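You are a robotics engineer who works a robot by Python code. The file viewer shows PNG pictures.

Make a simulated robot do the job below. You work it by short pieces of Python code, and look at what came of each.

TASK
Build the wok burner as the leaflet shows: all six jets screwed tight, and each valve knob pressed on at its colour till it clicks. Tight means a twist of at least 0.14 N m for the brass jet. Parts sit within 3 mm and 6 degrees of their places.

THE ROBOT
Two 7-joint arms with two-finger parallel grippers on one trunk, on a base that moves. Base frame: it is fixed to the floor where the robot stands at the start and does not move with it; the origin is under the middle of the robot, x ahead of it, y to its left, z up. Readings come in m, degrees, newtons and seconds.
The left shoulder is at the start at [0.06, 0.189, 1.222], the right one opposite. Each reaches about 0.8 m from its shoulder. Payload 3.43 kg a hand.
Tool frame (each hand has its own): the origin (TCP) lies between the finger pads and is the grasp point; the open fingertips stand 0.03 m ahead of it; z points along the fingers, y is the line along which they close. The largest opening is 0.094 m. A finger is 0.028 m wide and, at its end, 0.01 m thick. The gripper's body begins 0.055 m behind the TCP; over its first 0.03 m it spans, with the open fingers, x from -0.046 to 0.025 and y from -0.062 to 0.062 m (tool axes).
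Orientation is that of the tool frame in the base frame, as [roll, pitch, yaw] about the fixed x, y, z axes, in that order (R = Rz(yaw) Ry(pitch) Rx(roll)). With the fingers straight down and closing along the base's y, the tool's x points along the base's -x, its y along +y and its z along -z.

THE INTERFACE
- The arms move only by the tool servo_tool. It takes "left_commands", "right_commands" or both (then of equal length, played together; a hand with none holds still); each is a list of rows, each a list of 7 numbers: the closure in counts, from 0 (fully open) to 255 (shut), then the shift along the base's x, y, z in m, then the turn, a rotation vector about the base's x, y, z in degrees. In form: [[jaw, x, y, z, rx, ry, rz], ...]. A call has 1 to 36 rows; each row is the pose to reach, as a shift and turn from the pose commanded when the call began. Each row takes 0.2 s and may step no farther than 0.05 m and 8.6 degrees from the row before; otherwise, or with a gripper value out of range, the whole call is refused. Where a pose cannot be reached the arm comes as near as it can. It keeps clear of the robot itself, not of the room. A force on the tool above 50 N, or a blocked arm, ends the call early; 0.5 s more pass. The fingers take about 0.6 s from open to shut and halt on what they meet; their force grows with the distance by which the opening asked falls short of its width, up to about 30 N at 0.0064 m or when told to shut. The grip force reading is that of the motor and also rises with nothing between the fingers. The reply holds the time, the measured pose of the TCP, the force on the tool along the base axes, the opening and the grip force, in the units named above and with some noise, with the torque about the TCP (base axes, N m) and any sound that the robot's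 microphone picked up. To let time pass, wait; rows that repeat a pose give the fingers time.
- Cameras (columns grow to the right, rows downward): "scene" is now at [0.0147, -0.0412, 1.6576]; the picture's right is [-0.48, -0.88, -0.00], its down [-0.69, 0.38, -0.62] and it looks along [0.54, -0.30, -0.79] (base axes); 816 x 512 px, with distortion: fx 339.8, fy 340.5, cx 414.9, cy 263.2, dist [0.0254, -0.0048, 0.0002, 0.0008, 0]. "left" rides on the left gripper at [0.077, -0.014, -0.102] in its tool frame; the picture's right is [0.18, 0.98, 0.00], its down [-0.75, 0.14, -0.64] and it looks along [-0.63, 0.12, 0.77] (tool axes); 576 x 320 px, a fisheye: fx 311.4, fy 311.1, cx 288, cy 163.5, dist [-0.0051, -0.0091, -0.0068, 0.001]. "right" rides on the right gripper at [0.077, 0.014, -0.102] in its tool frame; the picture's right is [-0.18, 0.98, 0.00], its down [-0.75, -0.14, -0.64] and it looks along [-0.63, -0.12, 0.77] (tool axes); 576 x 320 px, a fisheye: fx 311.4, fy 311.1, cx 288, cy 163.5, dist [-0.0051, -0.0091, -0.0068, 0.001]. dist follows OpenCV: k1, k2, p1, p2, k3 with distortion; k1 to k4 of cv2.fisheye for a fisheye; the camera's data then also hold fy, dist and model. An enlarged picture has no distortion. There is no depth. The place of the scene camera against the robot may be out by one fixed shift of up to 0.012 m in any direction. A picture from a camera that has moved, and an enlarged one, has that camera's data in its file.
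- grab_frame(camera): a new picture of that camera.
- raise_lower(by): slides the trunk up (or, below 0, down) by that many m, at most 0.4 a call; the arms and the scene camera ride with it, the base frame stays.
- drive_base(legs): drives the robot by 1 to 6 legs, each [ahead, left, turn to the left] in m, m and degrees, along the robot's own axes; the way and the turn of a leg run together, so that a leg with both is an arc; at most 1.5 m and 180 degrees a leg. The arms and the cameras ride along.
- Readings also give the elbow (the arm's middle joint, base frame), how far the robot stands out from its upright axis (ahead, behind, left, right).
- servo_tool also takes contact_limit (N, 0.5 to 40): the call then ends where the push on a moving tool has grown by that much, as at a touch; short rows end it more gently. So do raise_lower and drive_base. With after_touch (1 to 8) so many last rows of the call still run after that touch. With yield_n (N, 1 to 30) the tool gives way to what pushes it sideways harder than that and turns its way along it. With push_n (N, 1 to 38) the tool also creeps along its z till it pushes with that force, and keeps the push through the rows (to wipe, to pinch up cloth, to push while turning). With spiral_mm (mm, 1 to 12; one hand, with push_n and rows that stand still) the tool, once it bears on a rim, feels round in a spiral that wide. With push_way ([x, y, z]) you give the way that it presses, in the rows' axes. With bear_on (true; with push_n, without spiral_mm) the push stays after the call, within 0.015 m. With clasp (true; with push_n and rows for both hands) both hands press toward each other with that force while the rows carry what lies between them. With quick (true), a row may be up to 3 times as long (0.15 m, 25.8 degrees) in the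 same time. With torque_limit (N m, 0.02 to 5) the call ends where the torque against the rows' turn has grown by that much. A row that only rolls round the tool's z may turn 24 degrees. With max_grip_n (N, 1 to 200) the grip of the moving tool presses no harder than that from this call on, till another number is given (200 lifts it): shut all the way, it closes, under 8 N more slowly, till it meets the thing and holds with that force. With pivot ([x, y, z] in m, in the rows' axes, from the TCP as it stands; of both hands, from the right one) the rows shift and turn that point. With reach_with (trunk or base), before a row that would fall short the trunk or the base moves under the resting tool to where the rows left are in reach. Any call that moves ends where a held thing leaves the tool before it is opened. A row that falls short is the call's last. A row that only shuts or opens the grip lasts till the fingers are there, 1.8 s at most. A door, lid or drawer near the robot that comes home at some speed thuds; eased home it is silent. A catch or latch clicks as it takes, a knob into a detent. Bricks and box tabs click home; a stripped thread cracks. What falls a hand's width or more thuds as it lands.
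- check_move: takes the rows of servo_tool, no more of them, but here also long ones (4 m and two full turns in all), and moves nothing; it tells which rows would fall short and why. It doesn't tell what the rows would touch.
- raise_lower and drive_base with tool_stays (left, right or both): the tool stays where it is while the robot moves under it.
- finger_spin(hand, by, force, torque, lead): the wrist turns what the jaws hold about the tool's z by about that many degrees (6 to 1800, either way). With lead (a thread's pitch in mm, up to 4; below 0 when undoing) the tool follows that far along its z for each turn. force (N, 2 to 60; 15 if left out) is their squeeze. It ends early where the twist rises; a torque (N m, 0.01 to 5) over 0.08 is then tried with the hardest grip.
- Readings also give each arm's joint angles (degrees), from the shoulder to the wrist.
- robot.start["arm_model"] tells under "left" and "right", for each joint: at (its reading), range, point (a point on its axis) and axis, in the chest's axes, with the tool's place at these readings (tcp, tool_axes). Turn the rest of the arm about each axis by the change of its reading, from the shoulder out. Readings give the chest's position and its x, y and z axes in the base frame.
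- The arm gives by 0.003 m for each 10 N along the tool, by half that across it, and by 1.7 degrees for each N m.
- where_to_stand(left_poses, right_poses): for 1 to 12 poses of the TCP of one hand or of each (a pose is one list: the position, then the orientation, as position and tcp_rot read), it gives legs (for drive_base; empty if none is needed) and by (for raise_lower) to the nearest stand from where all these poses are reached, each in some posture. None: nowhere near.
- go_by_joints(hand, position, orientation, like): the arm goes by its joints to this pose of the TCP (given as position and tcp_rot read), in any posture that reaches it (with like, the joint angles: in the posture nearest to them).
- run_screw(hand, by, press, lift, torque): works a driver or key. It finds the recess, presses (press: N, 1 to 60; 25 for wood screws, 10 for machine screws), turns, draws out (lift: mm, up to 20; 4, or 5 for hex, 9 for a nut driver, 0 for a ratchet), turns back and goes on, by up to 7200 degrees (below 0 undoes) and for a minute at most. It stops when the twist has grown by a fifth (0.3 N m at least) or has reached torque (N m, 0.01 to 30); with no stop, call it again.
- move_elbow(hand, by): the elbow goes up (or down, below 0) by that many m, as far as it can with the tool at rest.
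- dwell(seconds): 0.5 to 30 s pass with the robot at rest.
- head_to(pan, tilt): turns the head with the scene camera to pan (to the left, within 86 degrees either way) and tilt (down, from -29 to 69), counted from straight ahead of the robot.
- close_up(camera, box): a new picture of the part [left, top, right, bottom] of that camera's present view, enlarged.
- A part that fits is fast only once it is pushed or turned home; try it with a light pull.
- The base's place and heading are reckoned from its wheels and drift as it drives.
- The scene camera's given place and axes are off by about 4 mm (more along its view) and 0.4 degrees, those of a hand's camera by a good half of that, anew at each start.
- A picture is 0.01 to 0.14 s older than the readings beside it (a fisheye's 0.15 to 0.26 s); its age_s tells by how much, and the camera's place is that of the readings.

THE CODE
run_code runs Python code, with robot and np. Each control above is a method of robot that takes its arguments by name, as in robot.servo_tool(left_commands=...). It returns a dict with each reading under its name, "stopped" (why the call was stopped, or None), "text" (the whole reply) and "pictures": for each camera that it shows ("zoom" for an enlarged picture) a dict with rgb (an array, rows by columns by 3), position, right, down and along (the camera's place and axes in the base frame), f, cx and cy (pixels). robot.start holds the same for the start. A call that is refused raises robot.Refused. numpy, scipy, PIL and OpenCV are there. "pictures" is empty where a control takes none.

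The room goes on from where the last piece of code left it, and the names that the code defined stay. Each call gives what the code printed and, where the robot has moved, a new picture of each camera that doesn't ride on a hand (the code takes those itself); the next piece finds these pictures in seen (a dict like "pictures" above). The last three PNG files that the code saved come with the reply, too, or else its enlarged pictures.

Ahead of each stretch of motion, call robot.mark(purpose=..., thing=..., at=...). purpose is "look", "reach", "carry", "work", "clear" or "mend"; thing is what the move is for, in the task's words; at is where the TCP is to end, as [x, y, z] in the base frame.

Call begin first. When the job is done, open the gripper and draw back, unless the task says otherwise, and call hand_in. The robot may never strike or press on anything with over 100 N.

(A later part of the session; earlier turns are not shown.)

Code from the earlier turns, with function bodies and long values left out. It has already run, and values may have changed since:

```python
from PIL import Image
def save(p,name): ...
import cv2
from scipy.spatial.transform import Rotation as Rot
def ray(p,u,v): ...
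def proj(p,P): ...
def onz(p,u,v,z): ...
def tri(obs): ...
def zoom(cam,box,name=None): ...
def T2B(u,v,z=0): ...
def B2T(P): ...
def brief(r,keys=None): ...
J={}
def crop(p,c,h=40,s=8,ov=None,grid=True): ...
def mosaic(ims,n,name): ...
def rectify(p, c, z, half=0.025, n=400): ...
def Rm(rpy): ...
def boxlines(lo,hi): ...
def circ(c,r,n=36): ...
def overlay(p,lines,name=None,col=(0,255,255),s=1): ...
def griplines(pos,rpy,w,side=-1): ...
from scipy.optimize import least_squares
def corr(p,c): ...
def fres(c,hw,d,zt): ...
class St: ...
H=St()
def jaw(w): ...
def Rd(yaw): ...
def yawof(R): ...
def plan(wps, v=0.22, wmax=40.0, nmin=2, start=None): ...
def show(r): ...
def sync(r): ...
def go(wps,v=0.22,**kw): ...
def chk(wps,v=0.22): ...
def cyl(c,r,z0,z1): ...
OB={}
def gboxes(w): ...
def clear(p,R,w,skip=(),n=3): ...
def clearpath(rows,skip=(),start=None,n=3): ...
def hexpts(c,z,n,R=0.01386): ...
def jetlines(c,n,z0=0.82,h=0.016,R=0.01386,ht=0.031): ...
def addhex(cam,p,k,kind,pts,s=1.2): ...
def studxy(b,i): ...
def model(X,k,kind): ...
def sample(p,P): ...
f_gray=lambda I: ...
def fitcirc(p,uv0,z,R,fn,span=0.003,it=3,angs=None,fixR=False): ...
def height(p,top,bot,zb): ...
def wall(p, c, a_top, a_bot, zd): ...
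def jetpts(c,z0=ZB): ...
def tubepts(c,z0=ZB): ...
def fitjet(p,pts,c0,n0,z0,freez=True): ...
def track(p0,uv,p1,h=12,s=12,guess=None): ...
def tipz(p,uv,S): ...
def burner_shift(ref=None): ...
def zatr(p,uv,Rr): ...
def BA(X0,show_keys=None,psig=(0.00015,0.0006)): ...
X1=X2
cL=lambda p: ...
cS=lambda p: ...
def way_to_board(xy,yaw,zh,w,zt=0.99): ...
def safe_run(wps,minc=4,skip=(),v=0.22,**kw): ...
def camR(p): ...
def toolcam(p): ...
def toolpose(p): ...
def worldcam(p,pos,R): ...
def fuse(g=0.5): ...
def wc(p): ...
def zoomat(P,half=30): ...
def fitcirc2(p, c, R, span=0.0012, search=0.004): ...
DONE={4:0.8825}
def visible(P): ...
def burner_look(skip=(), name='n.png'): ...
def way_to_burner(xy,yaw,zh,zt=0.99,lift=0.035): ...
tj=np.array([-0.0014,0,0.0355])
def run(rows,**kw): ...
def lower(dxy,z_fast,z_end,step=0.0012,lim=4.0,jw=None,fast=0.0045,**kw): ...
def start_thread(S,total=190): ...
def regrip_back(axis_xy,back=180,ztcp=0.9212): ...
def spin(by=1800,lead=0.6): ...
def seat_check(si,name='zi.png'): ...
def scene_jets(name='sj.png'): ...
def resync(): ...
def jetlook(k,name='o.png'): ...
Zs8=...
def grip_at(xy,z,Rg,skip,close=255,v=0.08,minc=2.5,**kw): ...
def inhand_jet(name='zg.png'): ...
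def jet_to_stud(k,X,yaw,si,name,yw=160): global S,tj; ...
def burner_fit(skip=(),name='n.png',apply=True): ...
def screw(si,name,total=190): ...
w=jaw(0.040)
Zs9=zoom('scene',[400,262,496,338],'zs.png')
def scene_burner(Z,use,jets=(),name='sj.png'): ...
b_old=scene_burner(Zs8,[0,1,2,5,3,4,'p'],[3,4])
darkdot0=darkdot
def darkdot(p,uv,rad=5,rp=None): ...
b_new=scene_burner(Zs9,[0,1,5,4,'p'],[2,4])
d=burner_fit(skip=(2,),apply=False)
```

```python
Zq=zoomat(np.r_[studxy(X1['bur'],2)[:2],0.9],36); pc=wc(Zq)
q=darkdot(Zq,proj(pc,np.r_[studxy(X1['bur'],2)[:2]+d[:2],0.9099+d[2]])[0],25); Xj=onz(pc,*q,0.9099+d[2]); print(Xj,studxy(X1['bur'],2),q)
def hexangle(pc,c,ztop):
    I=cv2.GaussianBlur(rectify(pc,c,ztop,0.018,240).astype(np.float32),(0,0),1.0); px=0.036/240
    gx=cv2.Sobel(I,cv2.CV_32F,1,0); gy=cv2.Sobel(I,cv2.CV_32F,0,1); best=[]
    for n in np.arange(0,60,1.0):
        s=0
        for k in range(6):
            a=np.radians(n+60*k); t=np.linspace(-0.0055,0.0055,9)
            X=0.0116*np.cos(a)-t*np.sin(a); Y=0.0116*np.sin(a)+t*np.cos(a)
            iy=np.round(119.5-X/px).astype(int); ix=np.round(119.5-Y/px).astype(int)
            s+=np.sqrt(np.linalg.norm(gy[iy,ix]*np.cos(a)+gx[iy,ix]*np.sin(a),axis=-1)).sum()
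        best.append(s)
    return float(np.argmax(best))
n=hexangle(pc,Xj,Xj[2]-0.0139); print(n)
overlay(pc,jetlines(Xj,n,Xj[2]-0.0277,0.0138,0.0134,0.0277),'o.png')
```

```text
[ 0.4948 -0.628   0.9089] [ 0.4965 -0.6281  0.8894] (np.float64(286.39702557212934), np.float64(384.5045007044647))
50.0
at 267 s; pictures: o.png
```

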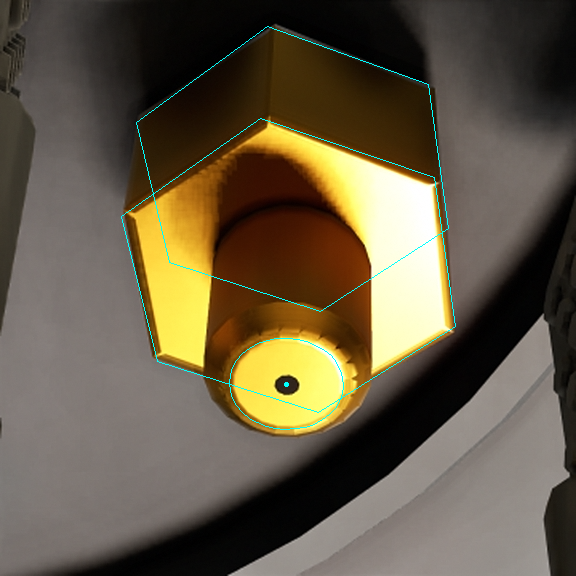

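```python
S=studxy(X1['bur'],2); H.p=H.p-d*[0.5,1,0.5]
robot.mark(purpose='mend',thing='grip the third jet anew to tighten it',at=[S[0],S[1],0.921])
def swing(p_end,yaw_end,jw,pre=0.4):
    # a roll about the tool's axis with a small shift on the way
    y0=yawof(H.R); dy=yaw_end-y0; tilt=Rot.from_matrix(Rd(y0)@H.R.T)
    n=int(np.ceil(abs(dy)/21))+2; k=np.arange(1,n+1); vel=np.minimum(1,np.minimum((k-0.2)/2,(n-k+0.8)/2)); s=np.cumsum(vel)/vel.sum()
    rows=[]
    for i,a in enumerate(s):
        b=min(1,(i+1)/(n*pre)); Rr_=Rot.from_rotvec([0,0,dy*a],degrees=True)*Rot.from_rotvec(tilt.as_rotvec()*min(1,(i+1)/n*1.2))
        dp=(np.array(p_end)-H.p); rv=Rr_.as_rotvec(degrees=True)
        rows.append([jw,dp[0]*b,dp[1]*b,dp[2]*max(0,(a-0.3)/0.7) if dp[2]<0 else dp[2]*b,*rv])
    return rows
rows=swing([S[0],S[1],0.9208],140,jaw(0.040)); print(np.array(rows))
try: r=run(rows)
except robot.Refused as e: print('refused',e)
fuse(0); d=burner_fit(skip=(2,),apply=False); Z=zoom('left',[228,40,348,160],'zi.png'); print(darkdot(Z,(281,485),28,rp=8),H.p)
```

```text
[[146.4894  -0.0038  -0.0003  -0.      -0.1912   0.1823   7.3339]
 [146.4894  -0.0076  -0.0005  -0.      -0.4335   0.308   23.838 ]
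 [146.4894  -0.0114  -0.0008  -0.      -0.7267   0.3579  42.1758]
 [146.4894  -0.0137  -0.001   -0.0011  -1.058    0.3244  60.5129]
 [146.4894  -0.0137  -0.001   -0.0021  -1.4166   0.196   78.8493]
 [146.4894  -0.0137  -0.001   -0.0032  -1.7905  -0.0404  97.1844]
 [146.4894  -0.0137  -0.001   -0.0043  -2.1657  -0.4    115.5179]
 [146.4894  -0.0137  -0.001   -0.0052  -2.3646  -0.8011 132.0189]
 [146.4894  -0.0137  -0.001   -0.0056  -2.374   -0.9778 139.3538]]
refused row 2 steps farther than a row can; nothing moved
seen [0, 3, 5, 'p'] offset mm [-1.22 -0.14 -0.5  -1.12 -0.2  -1.99] res mm [-0.01 -0.02 -0.15 -0.06  0.14 -0.08  0.01  0.33]
(np.float64(262.0524357303565), np.float64(503.04043954320673)) [ 0.5102 -0.6271  0.9264]
at 267 s; pictures: scene, n.png, zi.png
```

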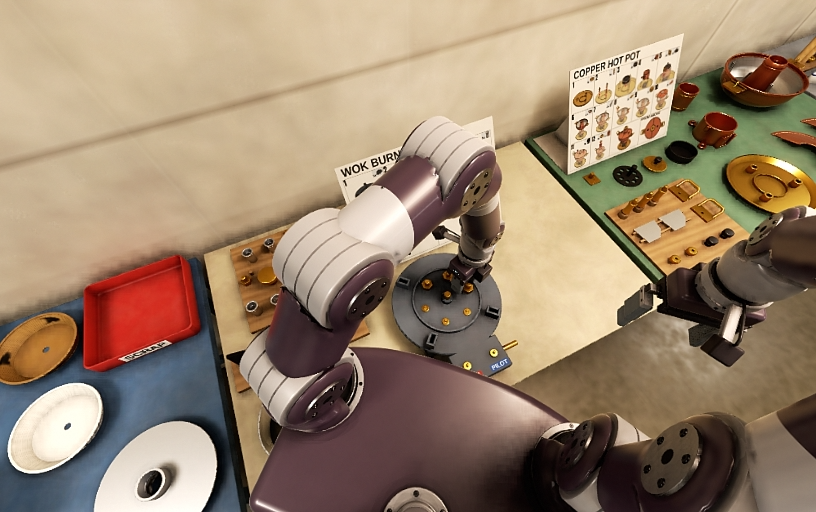

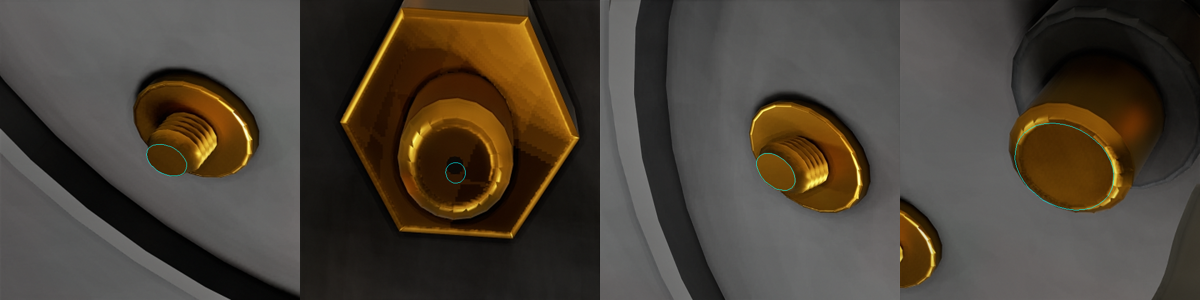

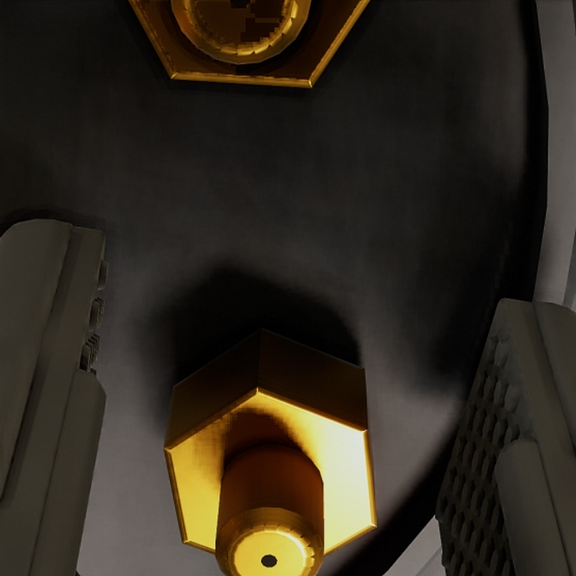

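```python
def swing(p_end,yaw_end,jw,nslow=4):
    y0=yawof(H.R); dy=yaw_end-y0; sg=np.sign(dy); tilt=Rot.from_matrix(Rd(y0)@H.R.T).as_rotvec(); dp=np.array(p_end)-H.p
    a1=np.cumsum([4]+[8]*(nslow-1)); rest=abs(dy)-a1[-1]; n=int(np.ceil(rest/20))+1
    vel=np.ones(n); vel[-1]=0.4; vel[0]=0.8; a=np.r_[a1,a1[-1]+rest*np.cumsum(vel)/vel.sum()]
    rows=[]
    for i,x in enumerate(a):
        b=min(1,(i+1)/nslow); bz=min(1,max(0,(i+1-nslow/2)/(nslow/2)))
        rv=(Rot.from_rotvec([0,0,sg*x],degrees=True)*Rot.from_rotvec(tilt*b)).as_rotvec(degrees=True)
        rows.append([jw,dp[0]*min(1,(i+1)/(nslow-1)),dp[1]*b,dp[2]*bz,*rv])
    return rows
rows=swing([S[0],S[1],0.9208],140,jaw(0.040))
r=run(rows)
fuse(0); d=burner_fit(skip=(2,),apply=False); Z=zoom('left',[228,40,348,160],'zi.png'); print(darkdot(Z,(281,485),28,rp=8),H.p)
```

```text
t 269.6 stopped: None | pos [0.4962, -0.6285, 0.9208] rot [179.4, -0.3, 140.2] F [0.1, 0.0, -0.7] T [0.02, 0.0, 0.01] w 0.04 gf 0.0
   > left joints allow a turn about the tool's z of: [220.0, -120.0]
seen [4, 5, 'p'] offset mm [-0.43  1.22 -0.33 -0.59  0.42  1.39] res mm [-0.04  0.16 -1.04 -0.02  0.15 -0.81]
(np.float64(275.28173350041305), np.float64(483.0519247505549)) [ 0.4965 -0.6281  0.9208]
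at 270 s; pictures: scene, n.png, zi.png
```

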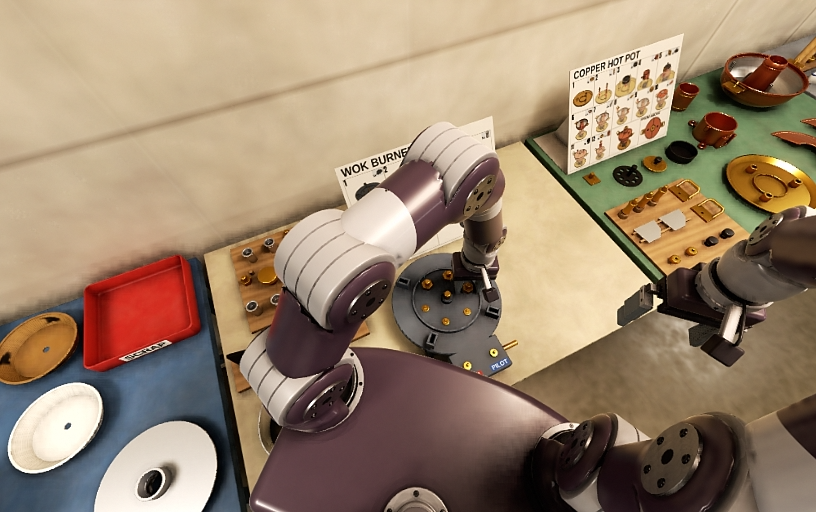

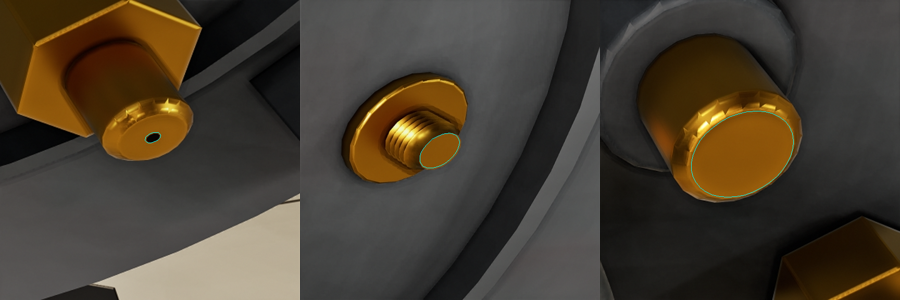

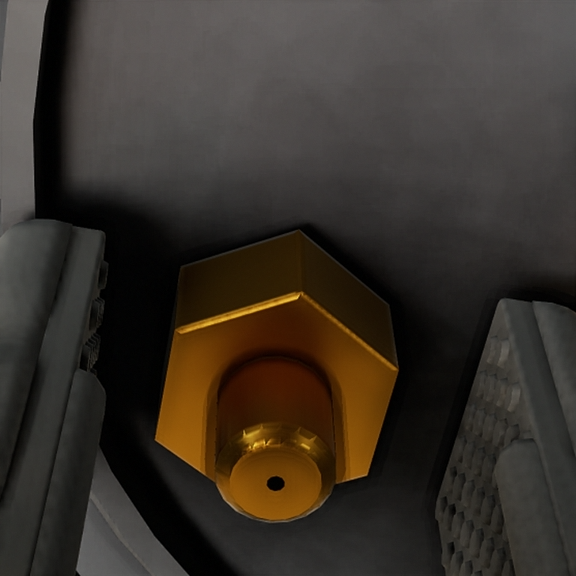

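```python
robot.mark(purpose='work',thing='screw the third jet tight',at=[S[0],S[1],0.9205])
r=spin(by=360,lead=0.3); resync()
Z=zoom('left',[228,40,348,160],'zi.png'); q=darkdot(Z,(281,485),28,rp=8); X=onz(wc(Z),*q,0.9099); print(q,H.p,X,hexangle(wc(Z),X,0.896))
```

```text
t 299.0 stopped: None | pos [0.4966, -0.6257, 0.921] rot [-179.3, -0.7, 21.0] F [-0.8, 0.0, -0.2] T [-0.01, 0.01, -0.02] w 0.0407 gf 0.0
   > fingers rolled: 360.0
   > strokes: 5
(np.float64(284.5703172538867), np.float64(504.06848491418043)) [ 0.4973 -0.6264  0.921 ] [ 0.4947 -0.6281  0.9099] 20.0
at 299 s; pictures: scene, zi.png
```

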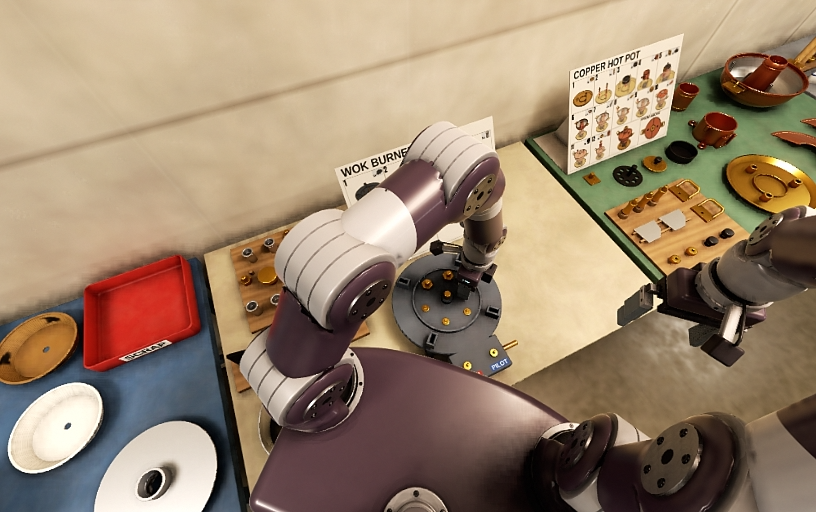

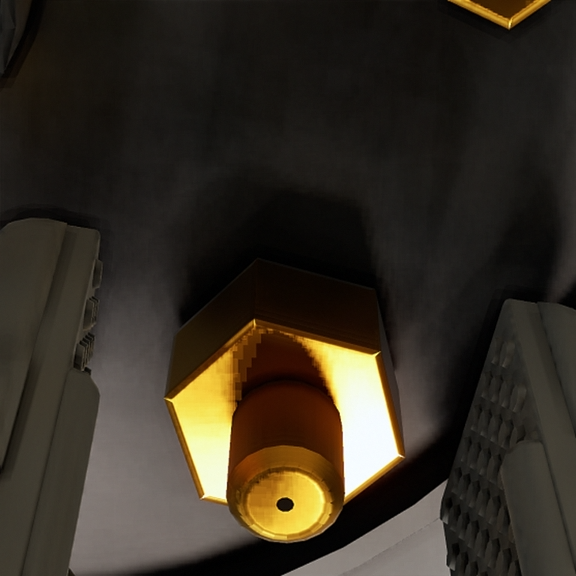

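```python
print(r['text'])
d=burner_fit(skip=(2,),apply=False); save(H.pic,'l.png')
Zs10=zoom('scene',[400,262,496,338]); Y4=zoom('right',[490,0,576,86])
mosaic([Image.fromarray(Zs10['rgb']),Image.fromarray(Y4['rgb'])],2,'zs.png')
```

```text
time_s: 299.0
left_position: [0.4966, -0.6257, 0.921]
left_tcp_rot: [-179.3, -0.7, 21.0]
left_ft_force: [-0.8, 0.0, -0.2]
left_mean force: [0.11, -0.18, -0.31]
left_wrist_torque: [-0.01, 0.01, -0.02]
left_grip_width: 0.0407
left_gripper_force: 0.0
left_joint angles: [-27.4, 35.3, 37.1, 86.7, -1.1, 21.9, -70.6]
left_elbow: [0.4883, -0.5001, 1.3681]
right_position: [0.1913, -0.6907, 1.154]
right_tcp_rot: [-179.9, -0.1, 120.0]
right_ft_force: [-1.4, -0.2, 0.0]
right_mean force: [0.17, -0.24, -0.11]
right_wrist_torque: [0.03, 0.0, 0.02]
right_grip_width: 0.094
right_gripper_force: 0.0
right_joint angles: [21.0, -4.9, 14.5, 126.6, 0.0, 43.8, -21.0]
right_elbow: [0.1572, -0.4814, 1.5307]
trunk travel left (down, up): [-0.795, 0.195]
robot x, y, heading: [0.287, -0.2899, -60.1]
stands out: [0.454, 0.256, 0.276, 0.345]
chest position: [0.2849, -0.2897, 1.2219]
chest axes: [[0.4988, -0.8667, -0.0011], [0.8667, 0.4988, 0.0008], [-0.0001, -0.0013, 1.0]]
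head pan, tilt: [18.0, 60.0]
fingers rolled: 360.0
strokes: 5
seen [0, 3, 'p'] offset mm [-2.03 -0.42  0.15  0.1  -0.33 -0.91] res mm [ 0.11  0.1  -0.01 -0.01 -0.09 -0.09]
at 299 s; pictures: n.png, l.png, zs.png
```

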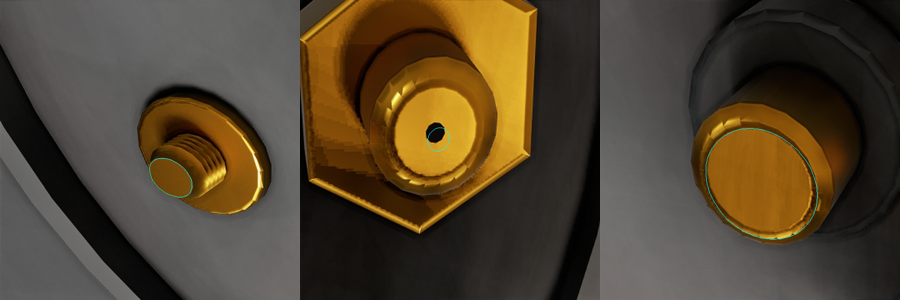

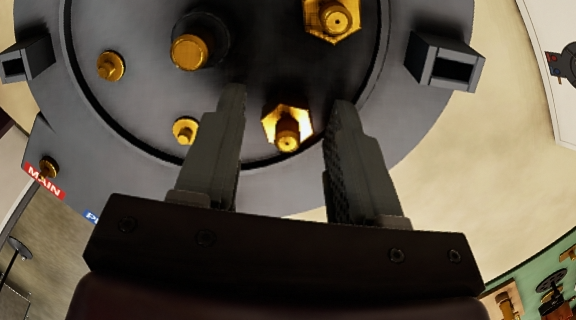

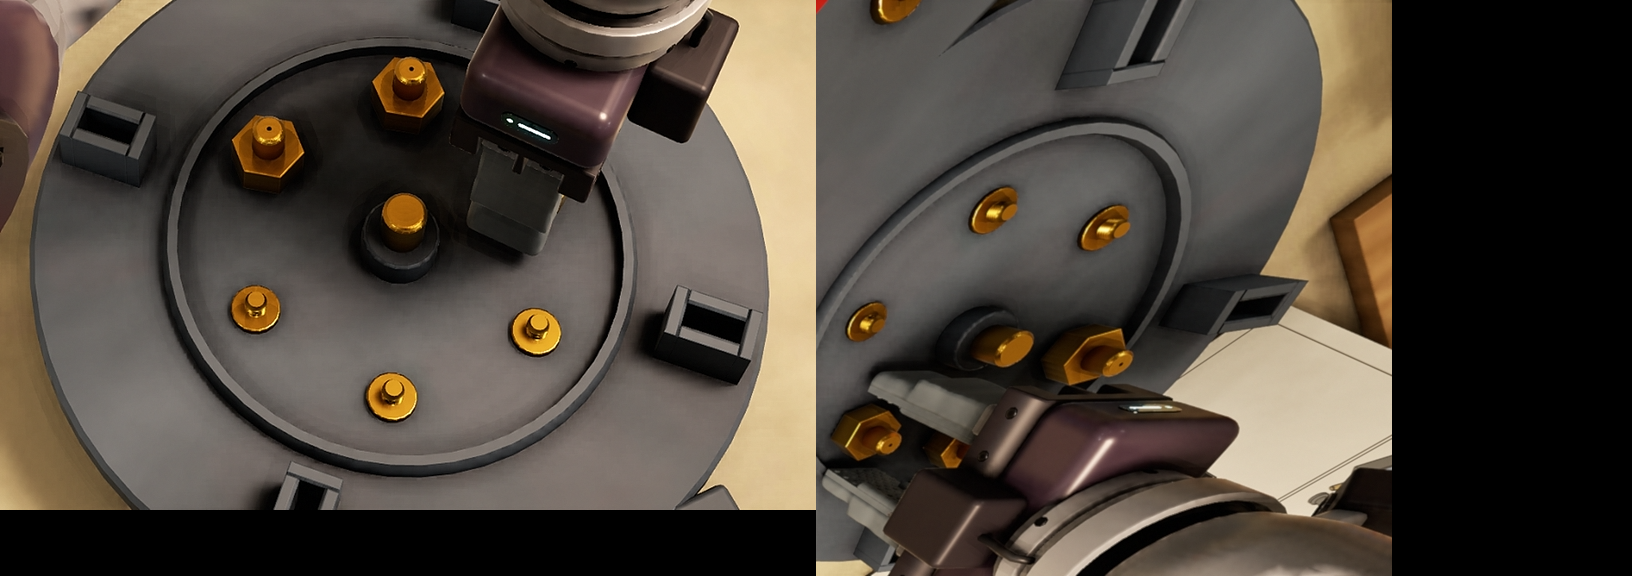

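```python
pc=cS(Zs10)
for i in (3,4):
    P=studxy(X1['bur'],i); X=onz(pc,*darkdot(Zs10,proj(pc,np.r_[P[:2],0.9099])[0],8),0.9099); print(i,hexangle(pc,X,0.896))
H.p=H.p-np.r_[d[:2]*0.7,0]
robot.mark(purpose='mend',thing='centre the hand on the third jet',at=[S[0],S[1],0.920])
r=run(swing([S[0],S[1],0.9200],110,jaw(0.038)))
fuse(0); d=burner_fit(skip=(2,),apply=False); Z=zoom('left',[228,40,348,160],'zi.png'); q=darkdot(Z,(281,485),28,rp=8); X=onz(wc(Z),*q,0.9099); print(q,H.p,X,hexangle(wc(Z),X,0.896))
```

```text
3 8.0
4 7.0
t 301.2 stopped: None | pos [0.4955, -0.6277, 0.9207] rot [-180.0, 0.0, 109.8] F [-0.4, -0.1, 0.6] T [0.0, -0.02, -0.01] w 0.0377 gf 0.0
   > left joints allow a turn about the tool's z of: [190.0, -150.0]
seen [3, 4, 'p'] offset mm [ 0.17  1.32 -0.74 -0.45  0.4   1.01] res mm [ 0.07  0.04 -0.89  0.07  0.02 -0.8 ]
(np.float64(290.5036172873548), np.float64(478.94097839371)) [ 0.4965 -0.6281  0.92  ] [ 0.497  -0.6272  0.9099] 17.0
at 301 s; pictures: scene, n.png, zi.png
```

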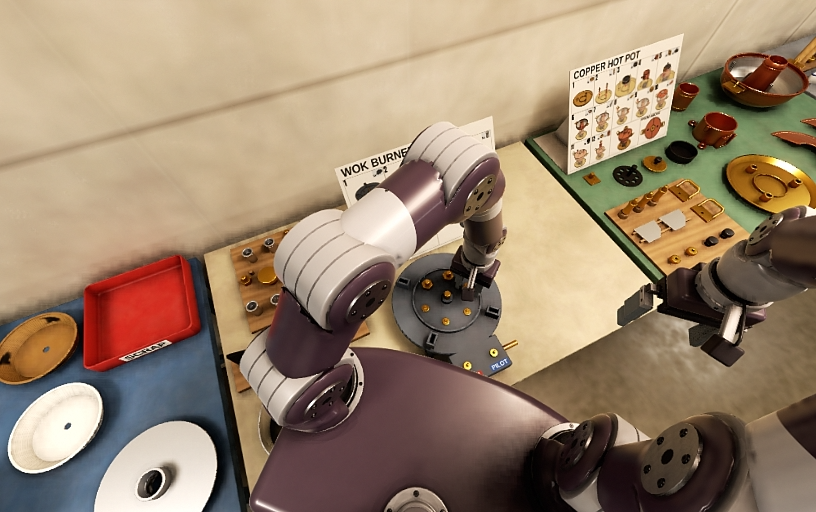

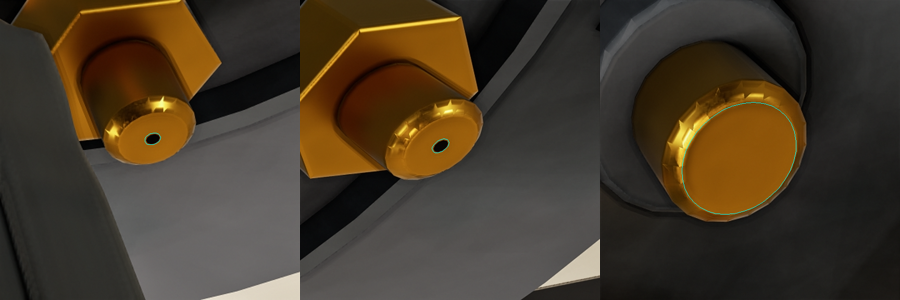

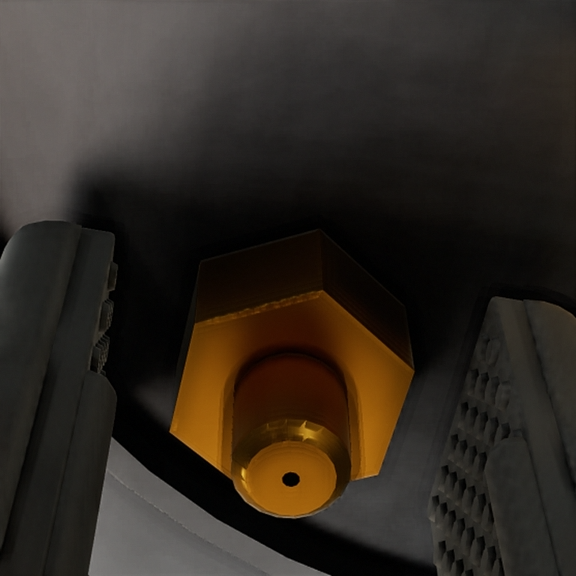

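```python
robot.mark(purpose='work',thing='screw the third jet tight',at=[S[0],S[1],0.920])
r=run([[H.j,0.0005,0.0006,0,0,0,0],[255,0.0005,0.0006,0,0,0,0]])
def hexnow():
    fuse(0); Z=zoom('left',[228,40,348,160],'zi.png'); q=darkdot(Z,(281,485),30,rp=8); X=onz(wc(Z),*q,0.9099); n=hexangle(wc(Z),X,0.896); print('tip px',np.round(q,1),'flats',n,'yaw',round(yawof(H.R),1)); return n
hexnow()
r=run([[255,0,0,0,0,0,-1.5*(i+1)] for i in range(36)],torque_limit=0.18); print(r['text'].split('right_')[0])
hexnow()
```

```text
t 301.9 stopped: None | pos [0.496, -0.6272, 0.9208] rot [-180.0, 0.0, 109.9] F [-0.3, -1.8, 1.1] T [-0.04, 0.01, -0.03] w 0.0256 gf 30.0
   > left joints allow a turn about the tool's z of: [190.0, -150.0]
tip px [283.1 480.5] flats 15.0 yaw 110.0
t 302.8 stopped: stopped in row 2 (left hand): the torque grew by the amount asked; the commanded pose is now the measured one | pos [0.4948, -0.6279, 0.921] rot [-180.0, -0.1, 109.2] F [0.3, -0.8, -0.6] T [-0.03, 0.0, -0.11] w 0.0256 gf 29.4
   > left joints allow a turn about the tool's z of: [180.0, -150.0]
   > stopped in row 2 (left hand): the torque grew by the amount asked; the commanded pose is now the measured one
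time_s: 302.8
left_position: [0.4948, -0.6279, 0.921]
left_tcp_rot: [-180.0, -0.1, 109.2]
left_ft_force: [0.3, -0.8, -0.6]
left_wrist_torque: [-0.03, 0.0, -0.11]
left_grip_width: 0.0256
left_gripper_force: 29.4
left_joint angles: [-27.5, 35.0, 37.5, 86.9, 0.2, 20.7, 16.5]
left_elbow: [0.4887, -0.4962, 1.3658]

tip px [282.6 482. ] flats 15.0 yaw 109.2
at 303 s; pictures: scene, zi.png
```

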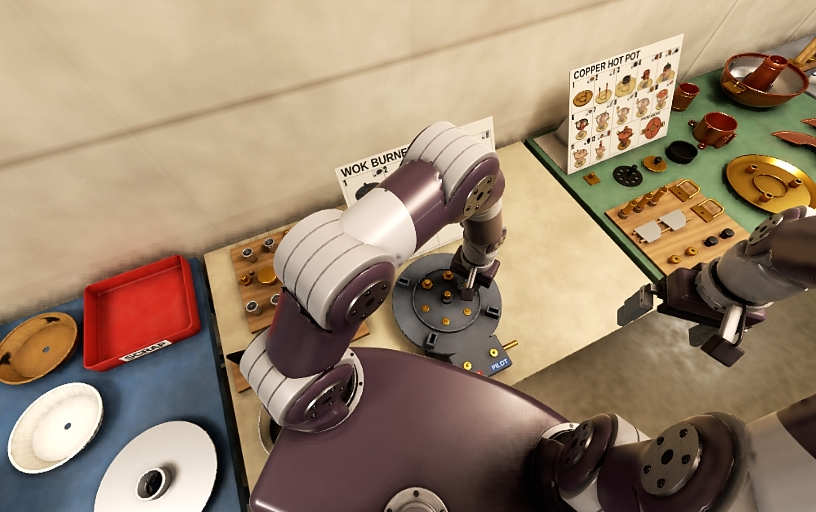

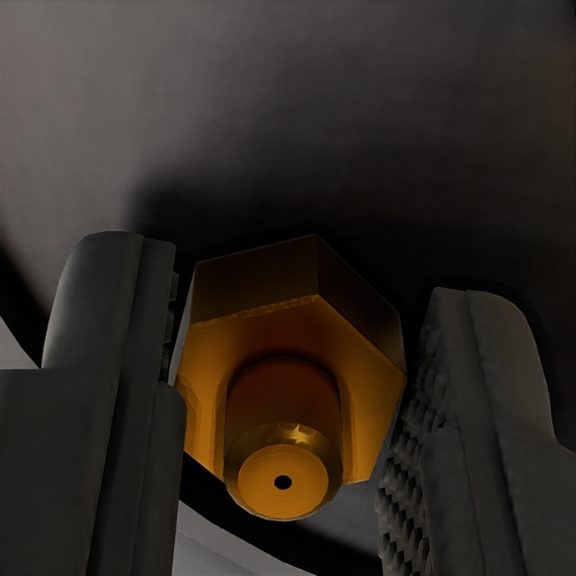

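```python
def tz(r): return r['left_wrist_torque'][2]
log=[]
for i in range(6):
    r=robot.servo_tool(left_commands=[[255,0,0,0,0,0,-0.6]]); H.last=r; H.R=Rot.from_rotvec([0,0,-0.6],degrees=True).as_matrix()@H.R
    print(r['time_s'],r['left_tcp_rot'],r['left_wrist_torque'],r['left_ft_force'],[l for l in r['text'].split('\n') if 'sound' in l or 'heard' in l])
    if tz(r)>=0.19: break
hexnow()
```

```text
303.4 [-180.0, -0.2, 109.0] [-0.02, 0.05, 0.21] [-0.4, -0.4, -0.1] []
tip px [282.7 482. ] flats 14.0 yaw 108.6
at 303 s; pictures: scene, zi.png
```

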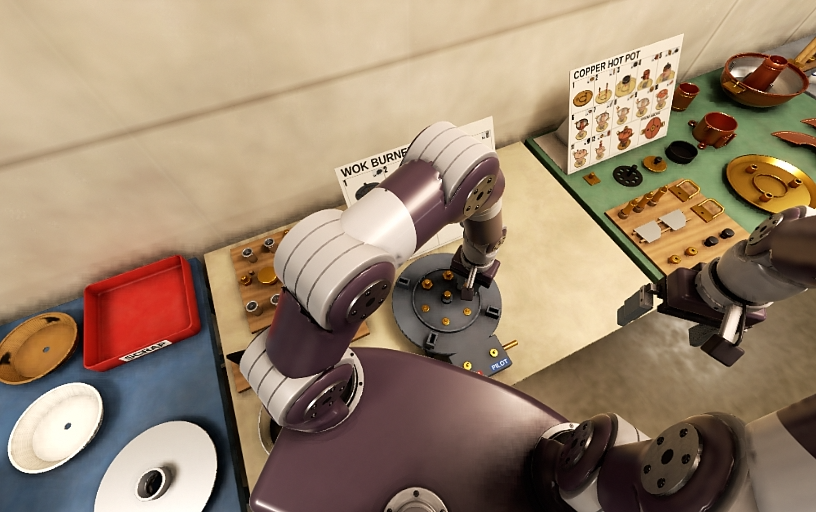

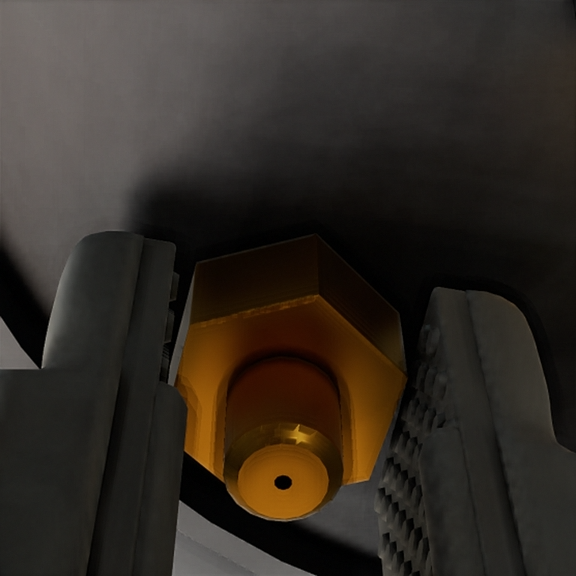

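```python
r=robot.dwell(seconds=0.5); print(r['left_wrist_torque'],r['left_tcp_rot']); H.last=r
def release_and(wps,w_open,**kw):
    # open the fingers, then go on along the path in the same call
    j0=H.j; H.j=jaw(w_open); wps=wps() if callable(wps) else wps
    rows=plan(wps); cp=clearpath(rows,n=4,skip=kw.pop('skip',())); print(len(rows),cp)
    if cp[0][0]<kw.pop('minc',2.5): H.j=j0; print('NOT RUN'); return None
    return run(np.vstack([[H.j,0,0,0,0,0,0],rows]),**kw)
if r['left_wrist_torque'][2]>0.16:
    resync(); DONE[2]=0.8822; DONE[3]=DONE[4]=0.8822; OB['s2']=jetpts(studxy(X1['bur'],2),0.8825)
    robot.mark(purpose='reach',thing='fourth jet',at=[*J['C'][:2],0.8675])
    def wC():
        wps=way_to_board(J['C'],121,0.897,0.036)
        wps.insert(3,(np.array([0.82,-0.43,0.975]),Rd(121),jaw(0.036))); return wps
    r=release_and(wC,0.038)
    if r:
        Zs11=zoom('scene',[400,262,496,338]); b=scene_burner(Zs11,[0,1,5,4,3,'p'],[2,3,4])
        pc=cS(Zs11)
        for i in (2,3,4):
            P=studxy(X1['bur'],i); X=onz(pc,*darkdot(Zs11,proj(pc,np.r_[P[:2],0.9099])[0],8),0.9099); print(i,hexangle(pc,X,0.896))
        ZjC,XC=jetlook('C')
```

```text
[-0.01, 0.0, 0.21] [-180.0, -0.2, 109.0]
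16 [(3.9, 's2', 'f+', 0), (9.2, 'rim', 'f-', 0), (14.4, 'jetC', 'f+', 15), (15.0, 'leaflet', 'wrist', 12)]
t 308.6 stopped: None | pos [0.9111, -0.4674, 0.8935] rot [-179.8, 0.0, 120.3] F [0.5, 0.7, -0.3] T [0.0, 0.04, 0.03] w 0.0364 gf 0.0
   > left joints allow a turn about the tool's z of: [140.0, -200.0]
shift mm [-0.27 -0.27] turn deg 0.03 res [-0.14  0.01 -0.12  0.   -0.07  0.03  0.07 -0.07  0.04 -0.15  0.53  0.18]
 jet 2 foot z 0.882 side mm 0.14
 jet 3 foot z 0.8819 side mm 0.05
 jet 4 foot z 0.882 side mm 0.01
2 14.0
3 8.0
4 7.0
tip px [275.5 371.4] pred [275.4 348.6] pos [ 0.912  -0.4704  0.8602] moved [ 1.6719 -1.8875]
at 309 s; pictures: scene, sj.png, l.png, o.png
```

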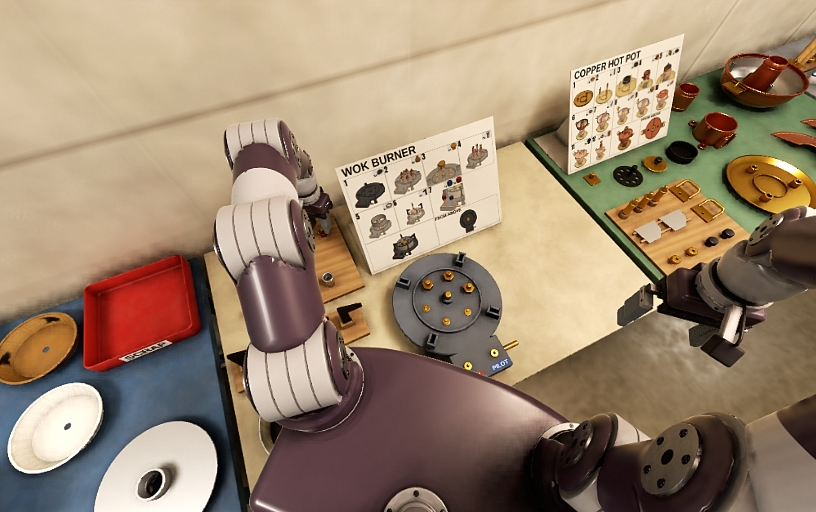

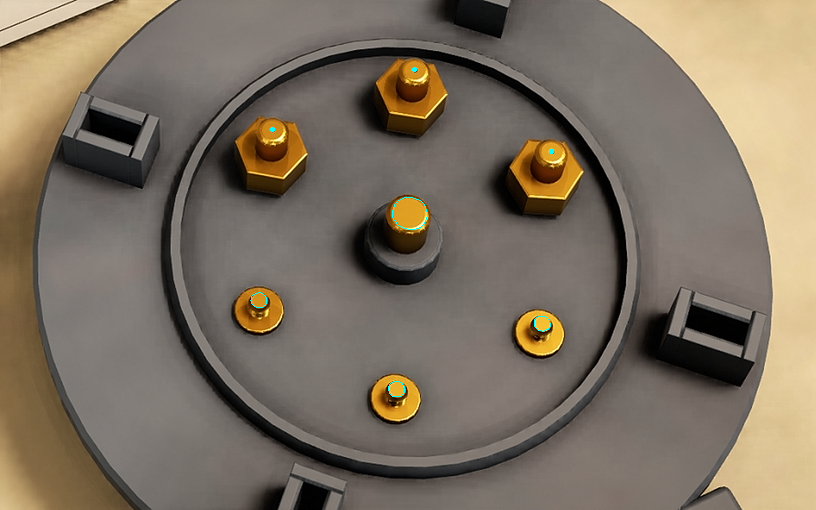

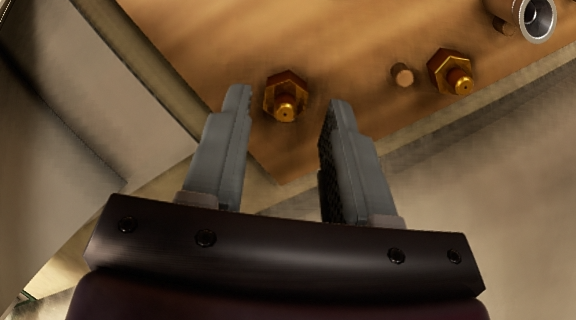

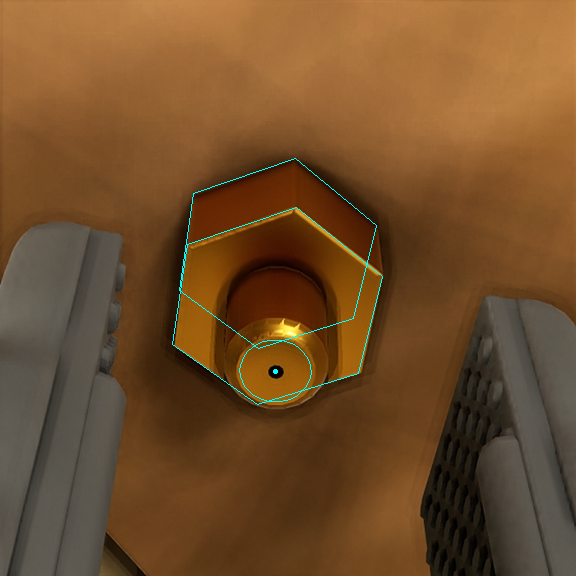

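```python
print(H.p,toolpose(H.pic)[0],H.last['left_position'],H.last['left_joint angles'],H.last['chest position'],H.last['chest axes'])
resync()
Z=ZjC; pc=wc(Z); q=darkdot(Z,(275,371),10,rp=7)
pts=[('top',(187,246)),('top',(296,209)),('top',(383,276)),('top',(360,373)),('top',(173,345)),('bot',(194,192)),('bot',(296,158)),('bot',(377,225)),('tip',q)]
def fitjet(pc,pts,c0,n0,z0):
    R,_,h,ht=X1['shape']
    def res(x):
        e=[]
        for kind,uv in pts:
            M={'tip':np.array([[x[0],x[1],x[2]+ht]]),'top':hexpts(x,x[2]+h,np.degrees(x[3]),R)[:6],'bot':hexpts(x,x[2],np.degrees(x[3]),R)[:6]}[kind]
            d=proj(pc,M)-np.array(uv); e+=list(d[np.argmin((d**2).sum(1))]/(0.7 if kind=='tip' else 1.5))
        return e
    s=least_squares(res,[c0[0],c0[1],z0,np.radians(n0)],x_scale=0.001); return s.x[:3],np.degrees(s.x[3]),np.abs(s.fun).max()
print(H.p,fitjet(pc,pts,XC,31,0.8325))
XC=onz(pc,*q,0.8325+0.0277); print(XC)
```

```text
[ 0.9109 -0.4681  0.8953] [ 0.9118 -0.468   0.8936] [0.9111, -0.4674, 0.8935] [33.1, 57.1, 24.7, 61.5, 0.3, 36.6, -32.8] [0.2869, -0.2883, 1.223] [[0.4988, -0.8667, -0.0014], [0.8667, 0.4988, -0.0007], [0.0012, -0.0009, 1.0]]
[ 0.9115 -0.4677  0.8935] (array([ 0.9123, -0.4699,  0.8312]), np.float64(30.881150567011655), np.float64(1.483512201692103))
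[ 0.9118 -0.4693  0.8602]
at 309 s; pictures: none, as the robot has not moved
```

```python
H.p[2]+=0.0005
def inhand_jet(name='zg.png'):
    fuse(); Z=zoom('left',[228,40,348,160],name); q=darkdot(Z,(280,506),26,rp=8)
    dep=H.p[2]-0.8318; t=onz(toolcam(Z),*q,dep-0.0277); t[2]=dep; print('tip px',np.round(q,1),'foot in tool',t); return t
def jet_to_stud(k,X,yaw,si,name,yw=215,extra=None):
    global tj,S
    r=grip_at(X,0.8675,Rd(yaw),('jet'+k,))
    if r is None or r['stopped'] or not 0.023<r['left_grip_width']<0.028: return None
    tj=inhand_jet(); del OB['jet'+k]
    if np.abs(tj[:2]).max()>0.003: return None
    S=studxy(X1['bur'],si)
    robot.mark(purpose='carry',thing=name+' to its stud',at=[S[0],S[1],0.921])
    wps=way_to_burner(S-Rd(yw)@tj,yw,0.933)
    if extra: wps=extra(wps)
    r=safe_run(wps,minc=3)
    if r is None or r['stopped']: return None
    save(fuse(0.7),'l.png'); d=burner_fit(skip=(si,'post')); dxy=(S-H.R@tj-H.p)[:2]; print('correction',dxy)
    return dxy
si=1
def exC(w): w[1]=(np.array([0.865,-0.44,0.955]),w[1][1],w[1][2]); return w
dxy=jet_to_stud('C',XC,121,si,'fourth jet',extra=exC)
```

```text
[(21.1, 'leaflet', 'wrist', 2), (31.9, 'peg1', 'f+', 1), (54.1, 'jetE', 'F+', 2)]
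t 310.1 stopped: None | pos [0.9112, -0.469, 0.8699] rot [179.8, 0.1, 121.0] F [0.4, 0.1, 1.1] T [0.0, 0.0, 0.0] w 0.0259 gf 29.5
   > left joints allow a turn about the tool's z of: [140.0, -200.0]
tip px [281.8 494.9] foot in tool [-0.0004  0.0001  0.0365]
22 [(18.3, 'rim', 'f+', 21), (21.7, 'leaflet', 'wrist', 0), (26.1, 'sock2', 'f+', 21), (30.5, 'post', 'f-', 21)]
t 315.6 stopped: None | pos [0.456, -0.5877, 0.9345] rot [-180.0, 0.3, -144.8] F [-0.2, 0.2, -0.7] T [-0.01, 0.01, 0.0] w 0.0259 gf 30.1
   > left joints allow a turn about the tool's z of: [300.0, -40.0]
seen [2] offset mm [ 1.03  2.32  0.01 -0.   -0.    0.  ] res mm [0. 0.]
correction [0.0017 0.0037]
at 316 s; pictures: scene, zg.png, l.png, n.png
```

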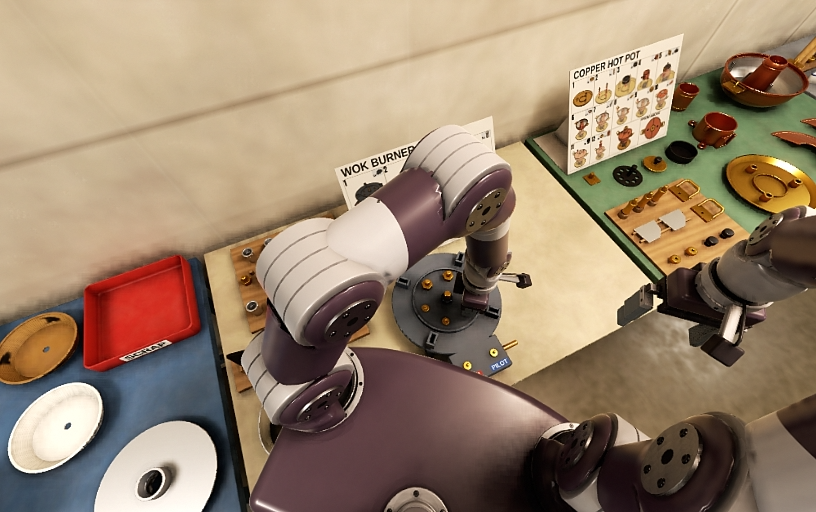

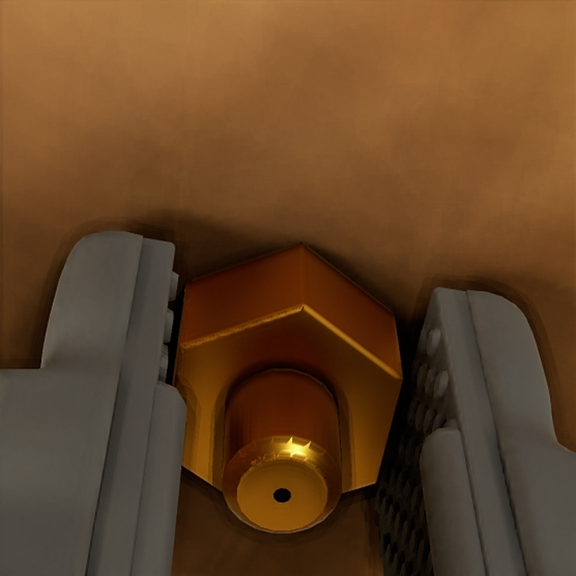

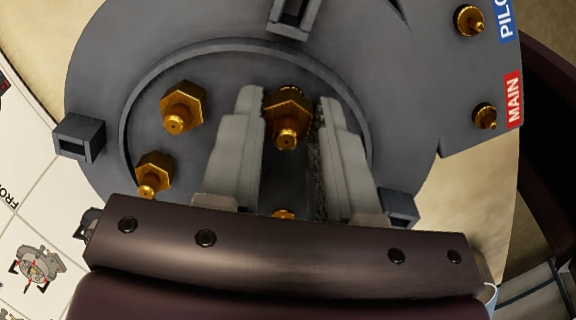

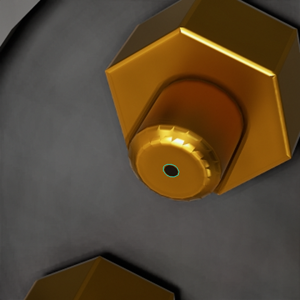

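```python
def visible(P):
    u,v=proj(wc(H.pic),P)[0]
    if not(8<u<568 and 6<v<300): return False
    if u>88 and u<482 and v>193+(u-107)*0.111-5: return False
    if v>255: return False
    o=wc(H.pic)['position']; S_=np.linspace(0.15,1,120)[:,None]*(np.array(P)-o)+o; X=(S_-H.p)@H.R
    for nm,(lo,hi) in gboxes(H.last['left_grip_width']).items():
        if nm[0] not in 'fF': continue
        if np.linalg.norm(np.maximum(0,np.maximum(np.array(lo)-X,X-np.array(hi))),axis=1).min()<0.002: return False
    return True
d=burner_fit(skip=(si,'post')); print(H.p,toolpose(H.pic)[0],H.last['left_position'])
dxy=(S-H.R@tj-H.p)[:2]; print(dxy)
Zi=zoom('left',[228,20,348,140]); overlay(wc(Zi),[circ(S-[0,0,0.0085],0.0088),circ(S-[0,0,0.0085],0.004)],'zi.png',s=2)
```

```text
seen [2] offset mm [ 0. -0.  0. -0. -0. -0.] res mm [ 0. -0.]
[ 0.4549 -0.5897  0.934 ] [ 0.4553 -0.5882  0.9342] [0.456, -0.5877, 0.9345]
[0.0017 0.0037]
at 316 s; pictures: n.png, zi.png
```

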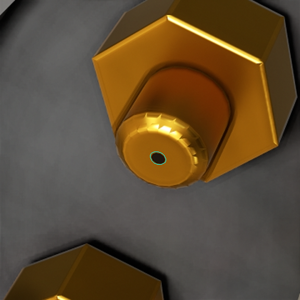

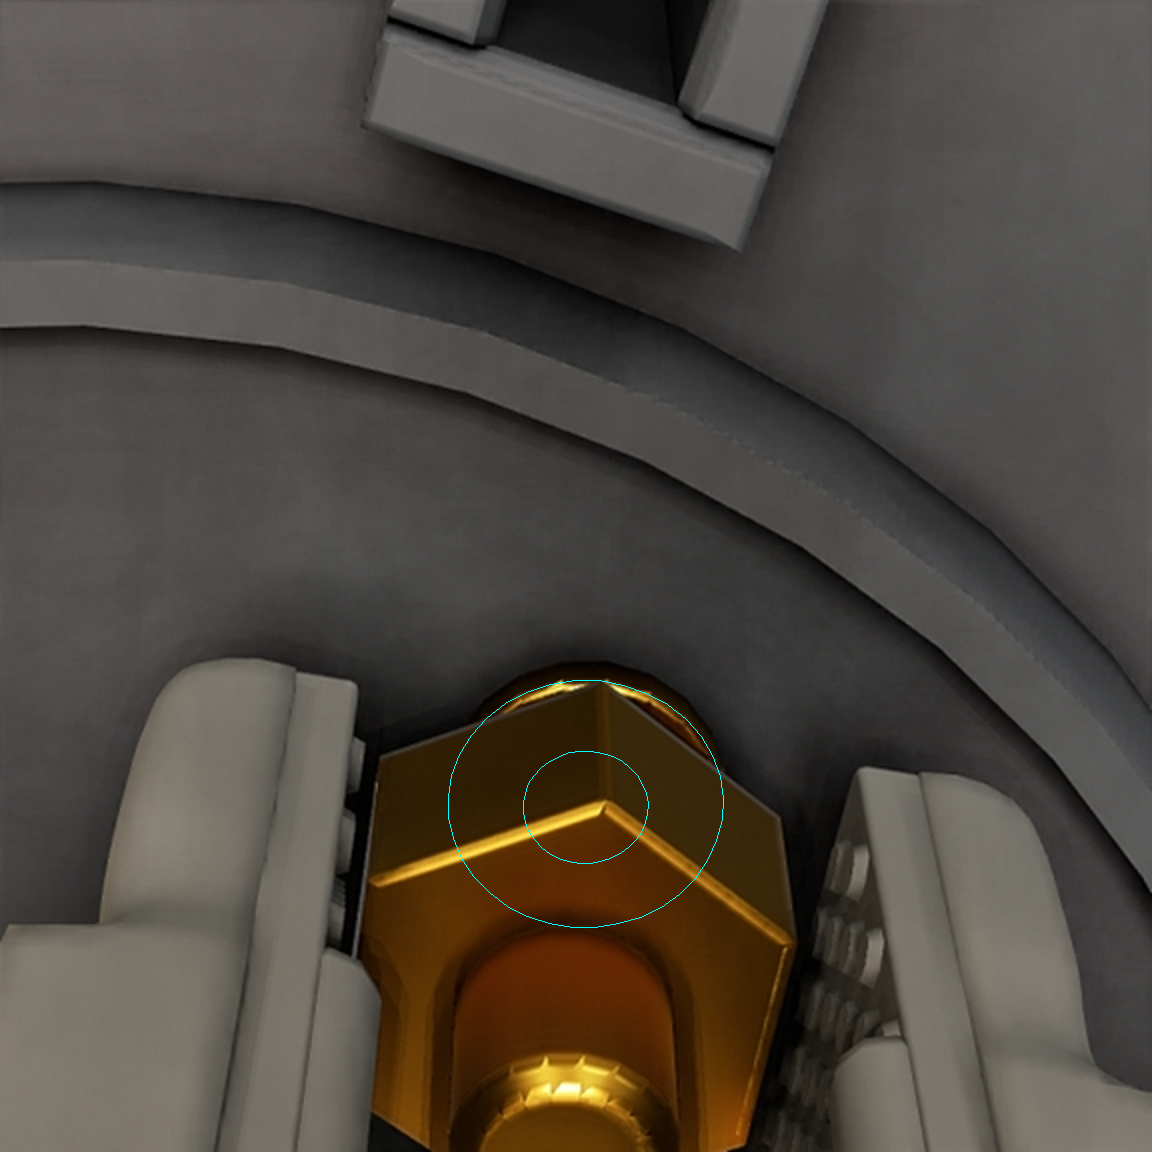

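```python
vis0=visible
visible=lambda P: vis0(P) or np.linalg.norm(P[:2]-studxy(X1['bur'],3)[:2])<0.002
d=burner_fit(skip=(si,'post')); visible=vis0
dxy=(S-H.R@tj-H.p)[:2]; print(H.p,dxy)
if np.abs(d).max()<0.0015:
    robot.mark(purpose='carry',thing='fourth jet onto its stud',at=[S[0],S[1],0.922])
    r=lower(dxy,0.9290,0.9180,fast=0.002)
    Zi=zoom('left',[228,40,348,160],'zi.png'); print(darkdot(Zi,(281,495),20,rp=8))
```

```text
seen [2, 3] offset mm [-0.06 -0.    0.07 -0.   -0.07  0.04] res mm [-0.01 -0.01  0.01  0.01]
[ 0.455  -0.5897  0.9339] [0.0017 0.0037]
t 317.7 stopped: stopped in row 8 (left hand): the force on the tool changed by as much as was asked; the commanded pose now lies on the row's line, as far along as the tool got | pos [0.4577, -0.5819, 0.928] rot [-180.0, 0.4, -144.8] F [0.9, 0.0, -0.6] T [-0.01, 0.01, 0.01] w 0.0259 gf 30.1
   > left joints allow a turn about the tool's z of: [300.0, -40.0]
   > stopped in row 8 (left hand): the force on the tool changed by as much as was asked; the commanded pose now lies on the row's line, as far along as the tool got
(np.float64(281.74727730736146), np.float64(495.65335479004494))
at 318 s; pictures: scene, n.png, zi.png
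```

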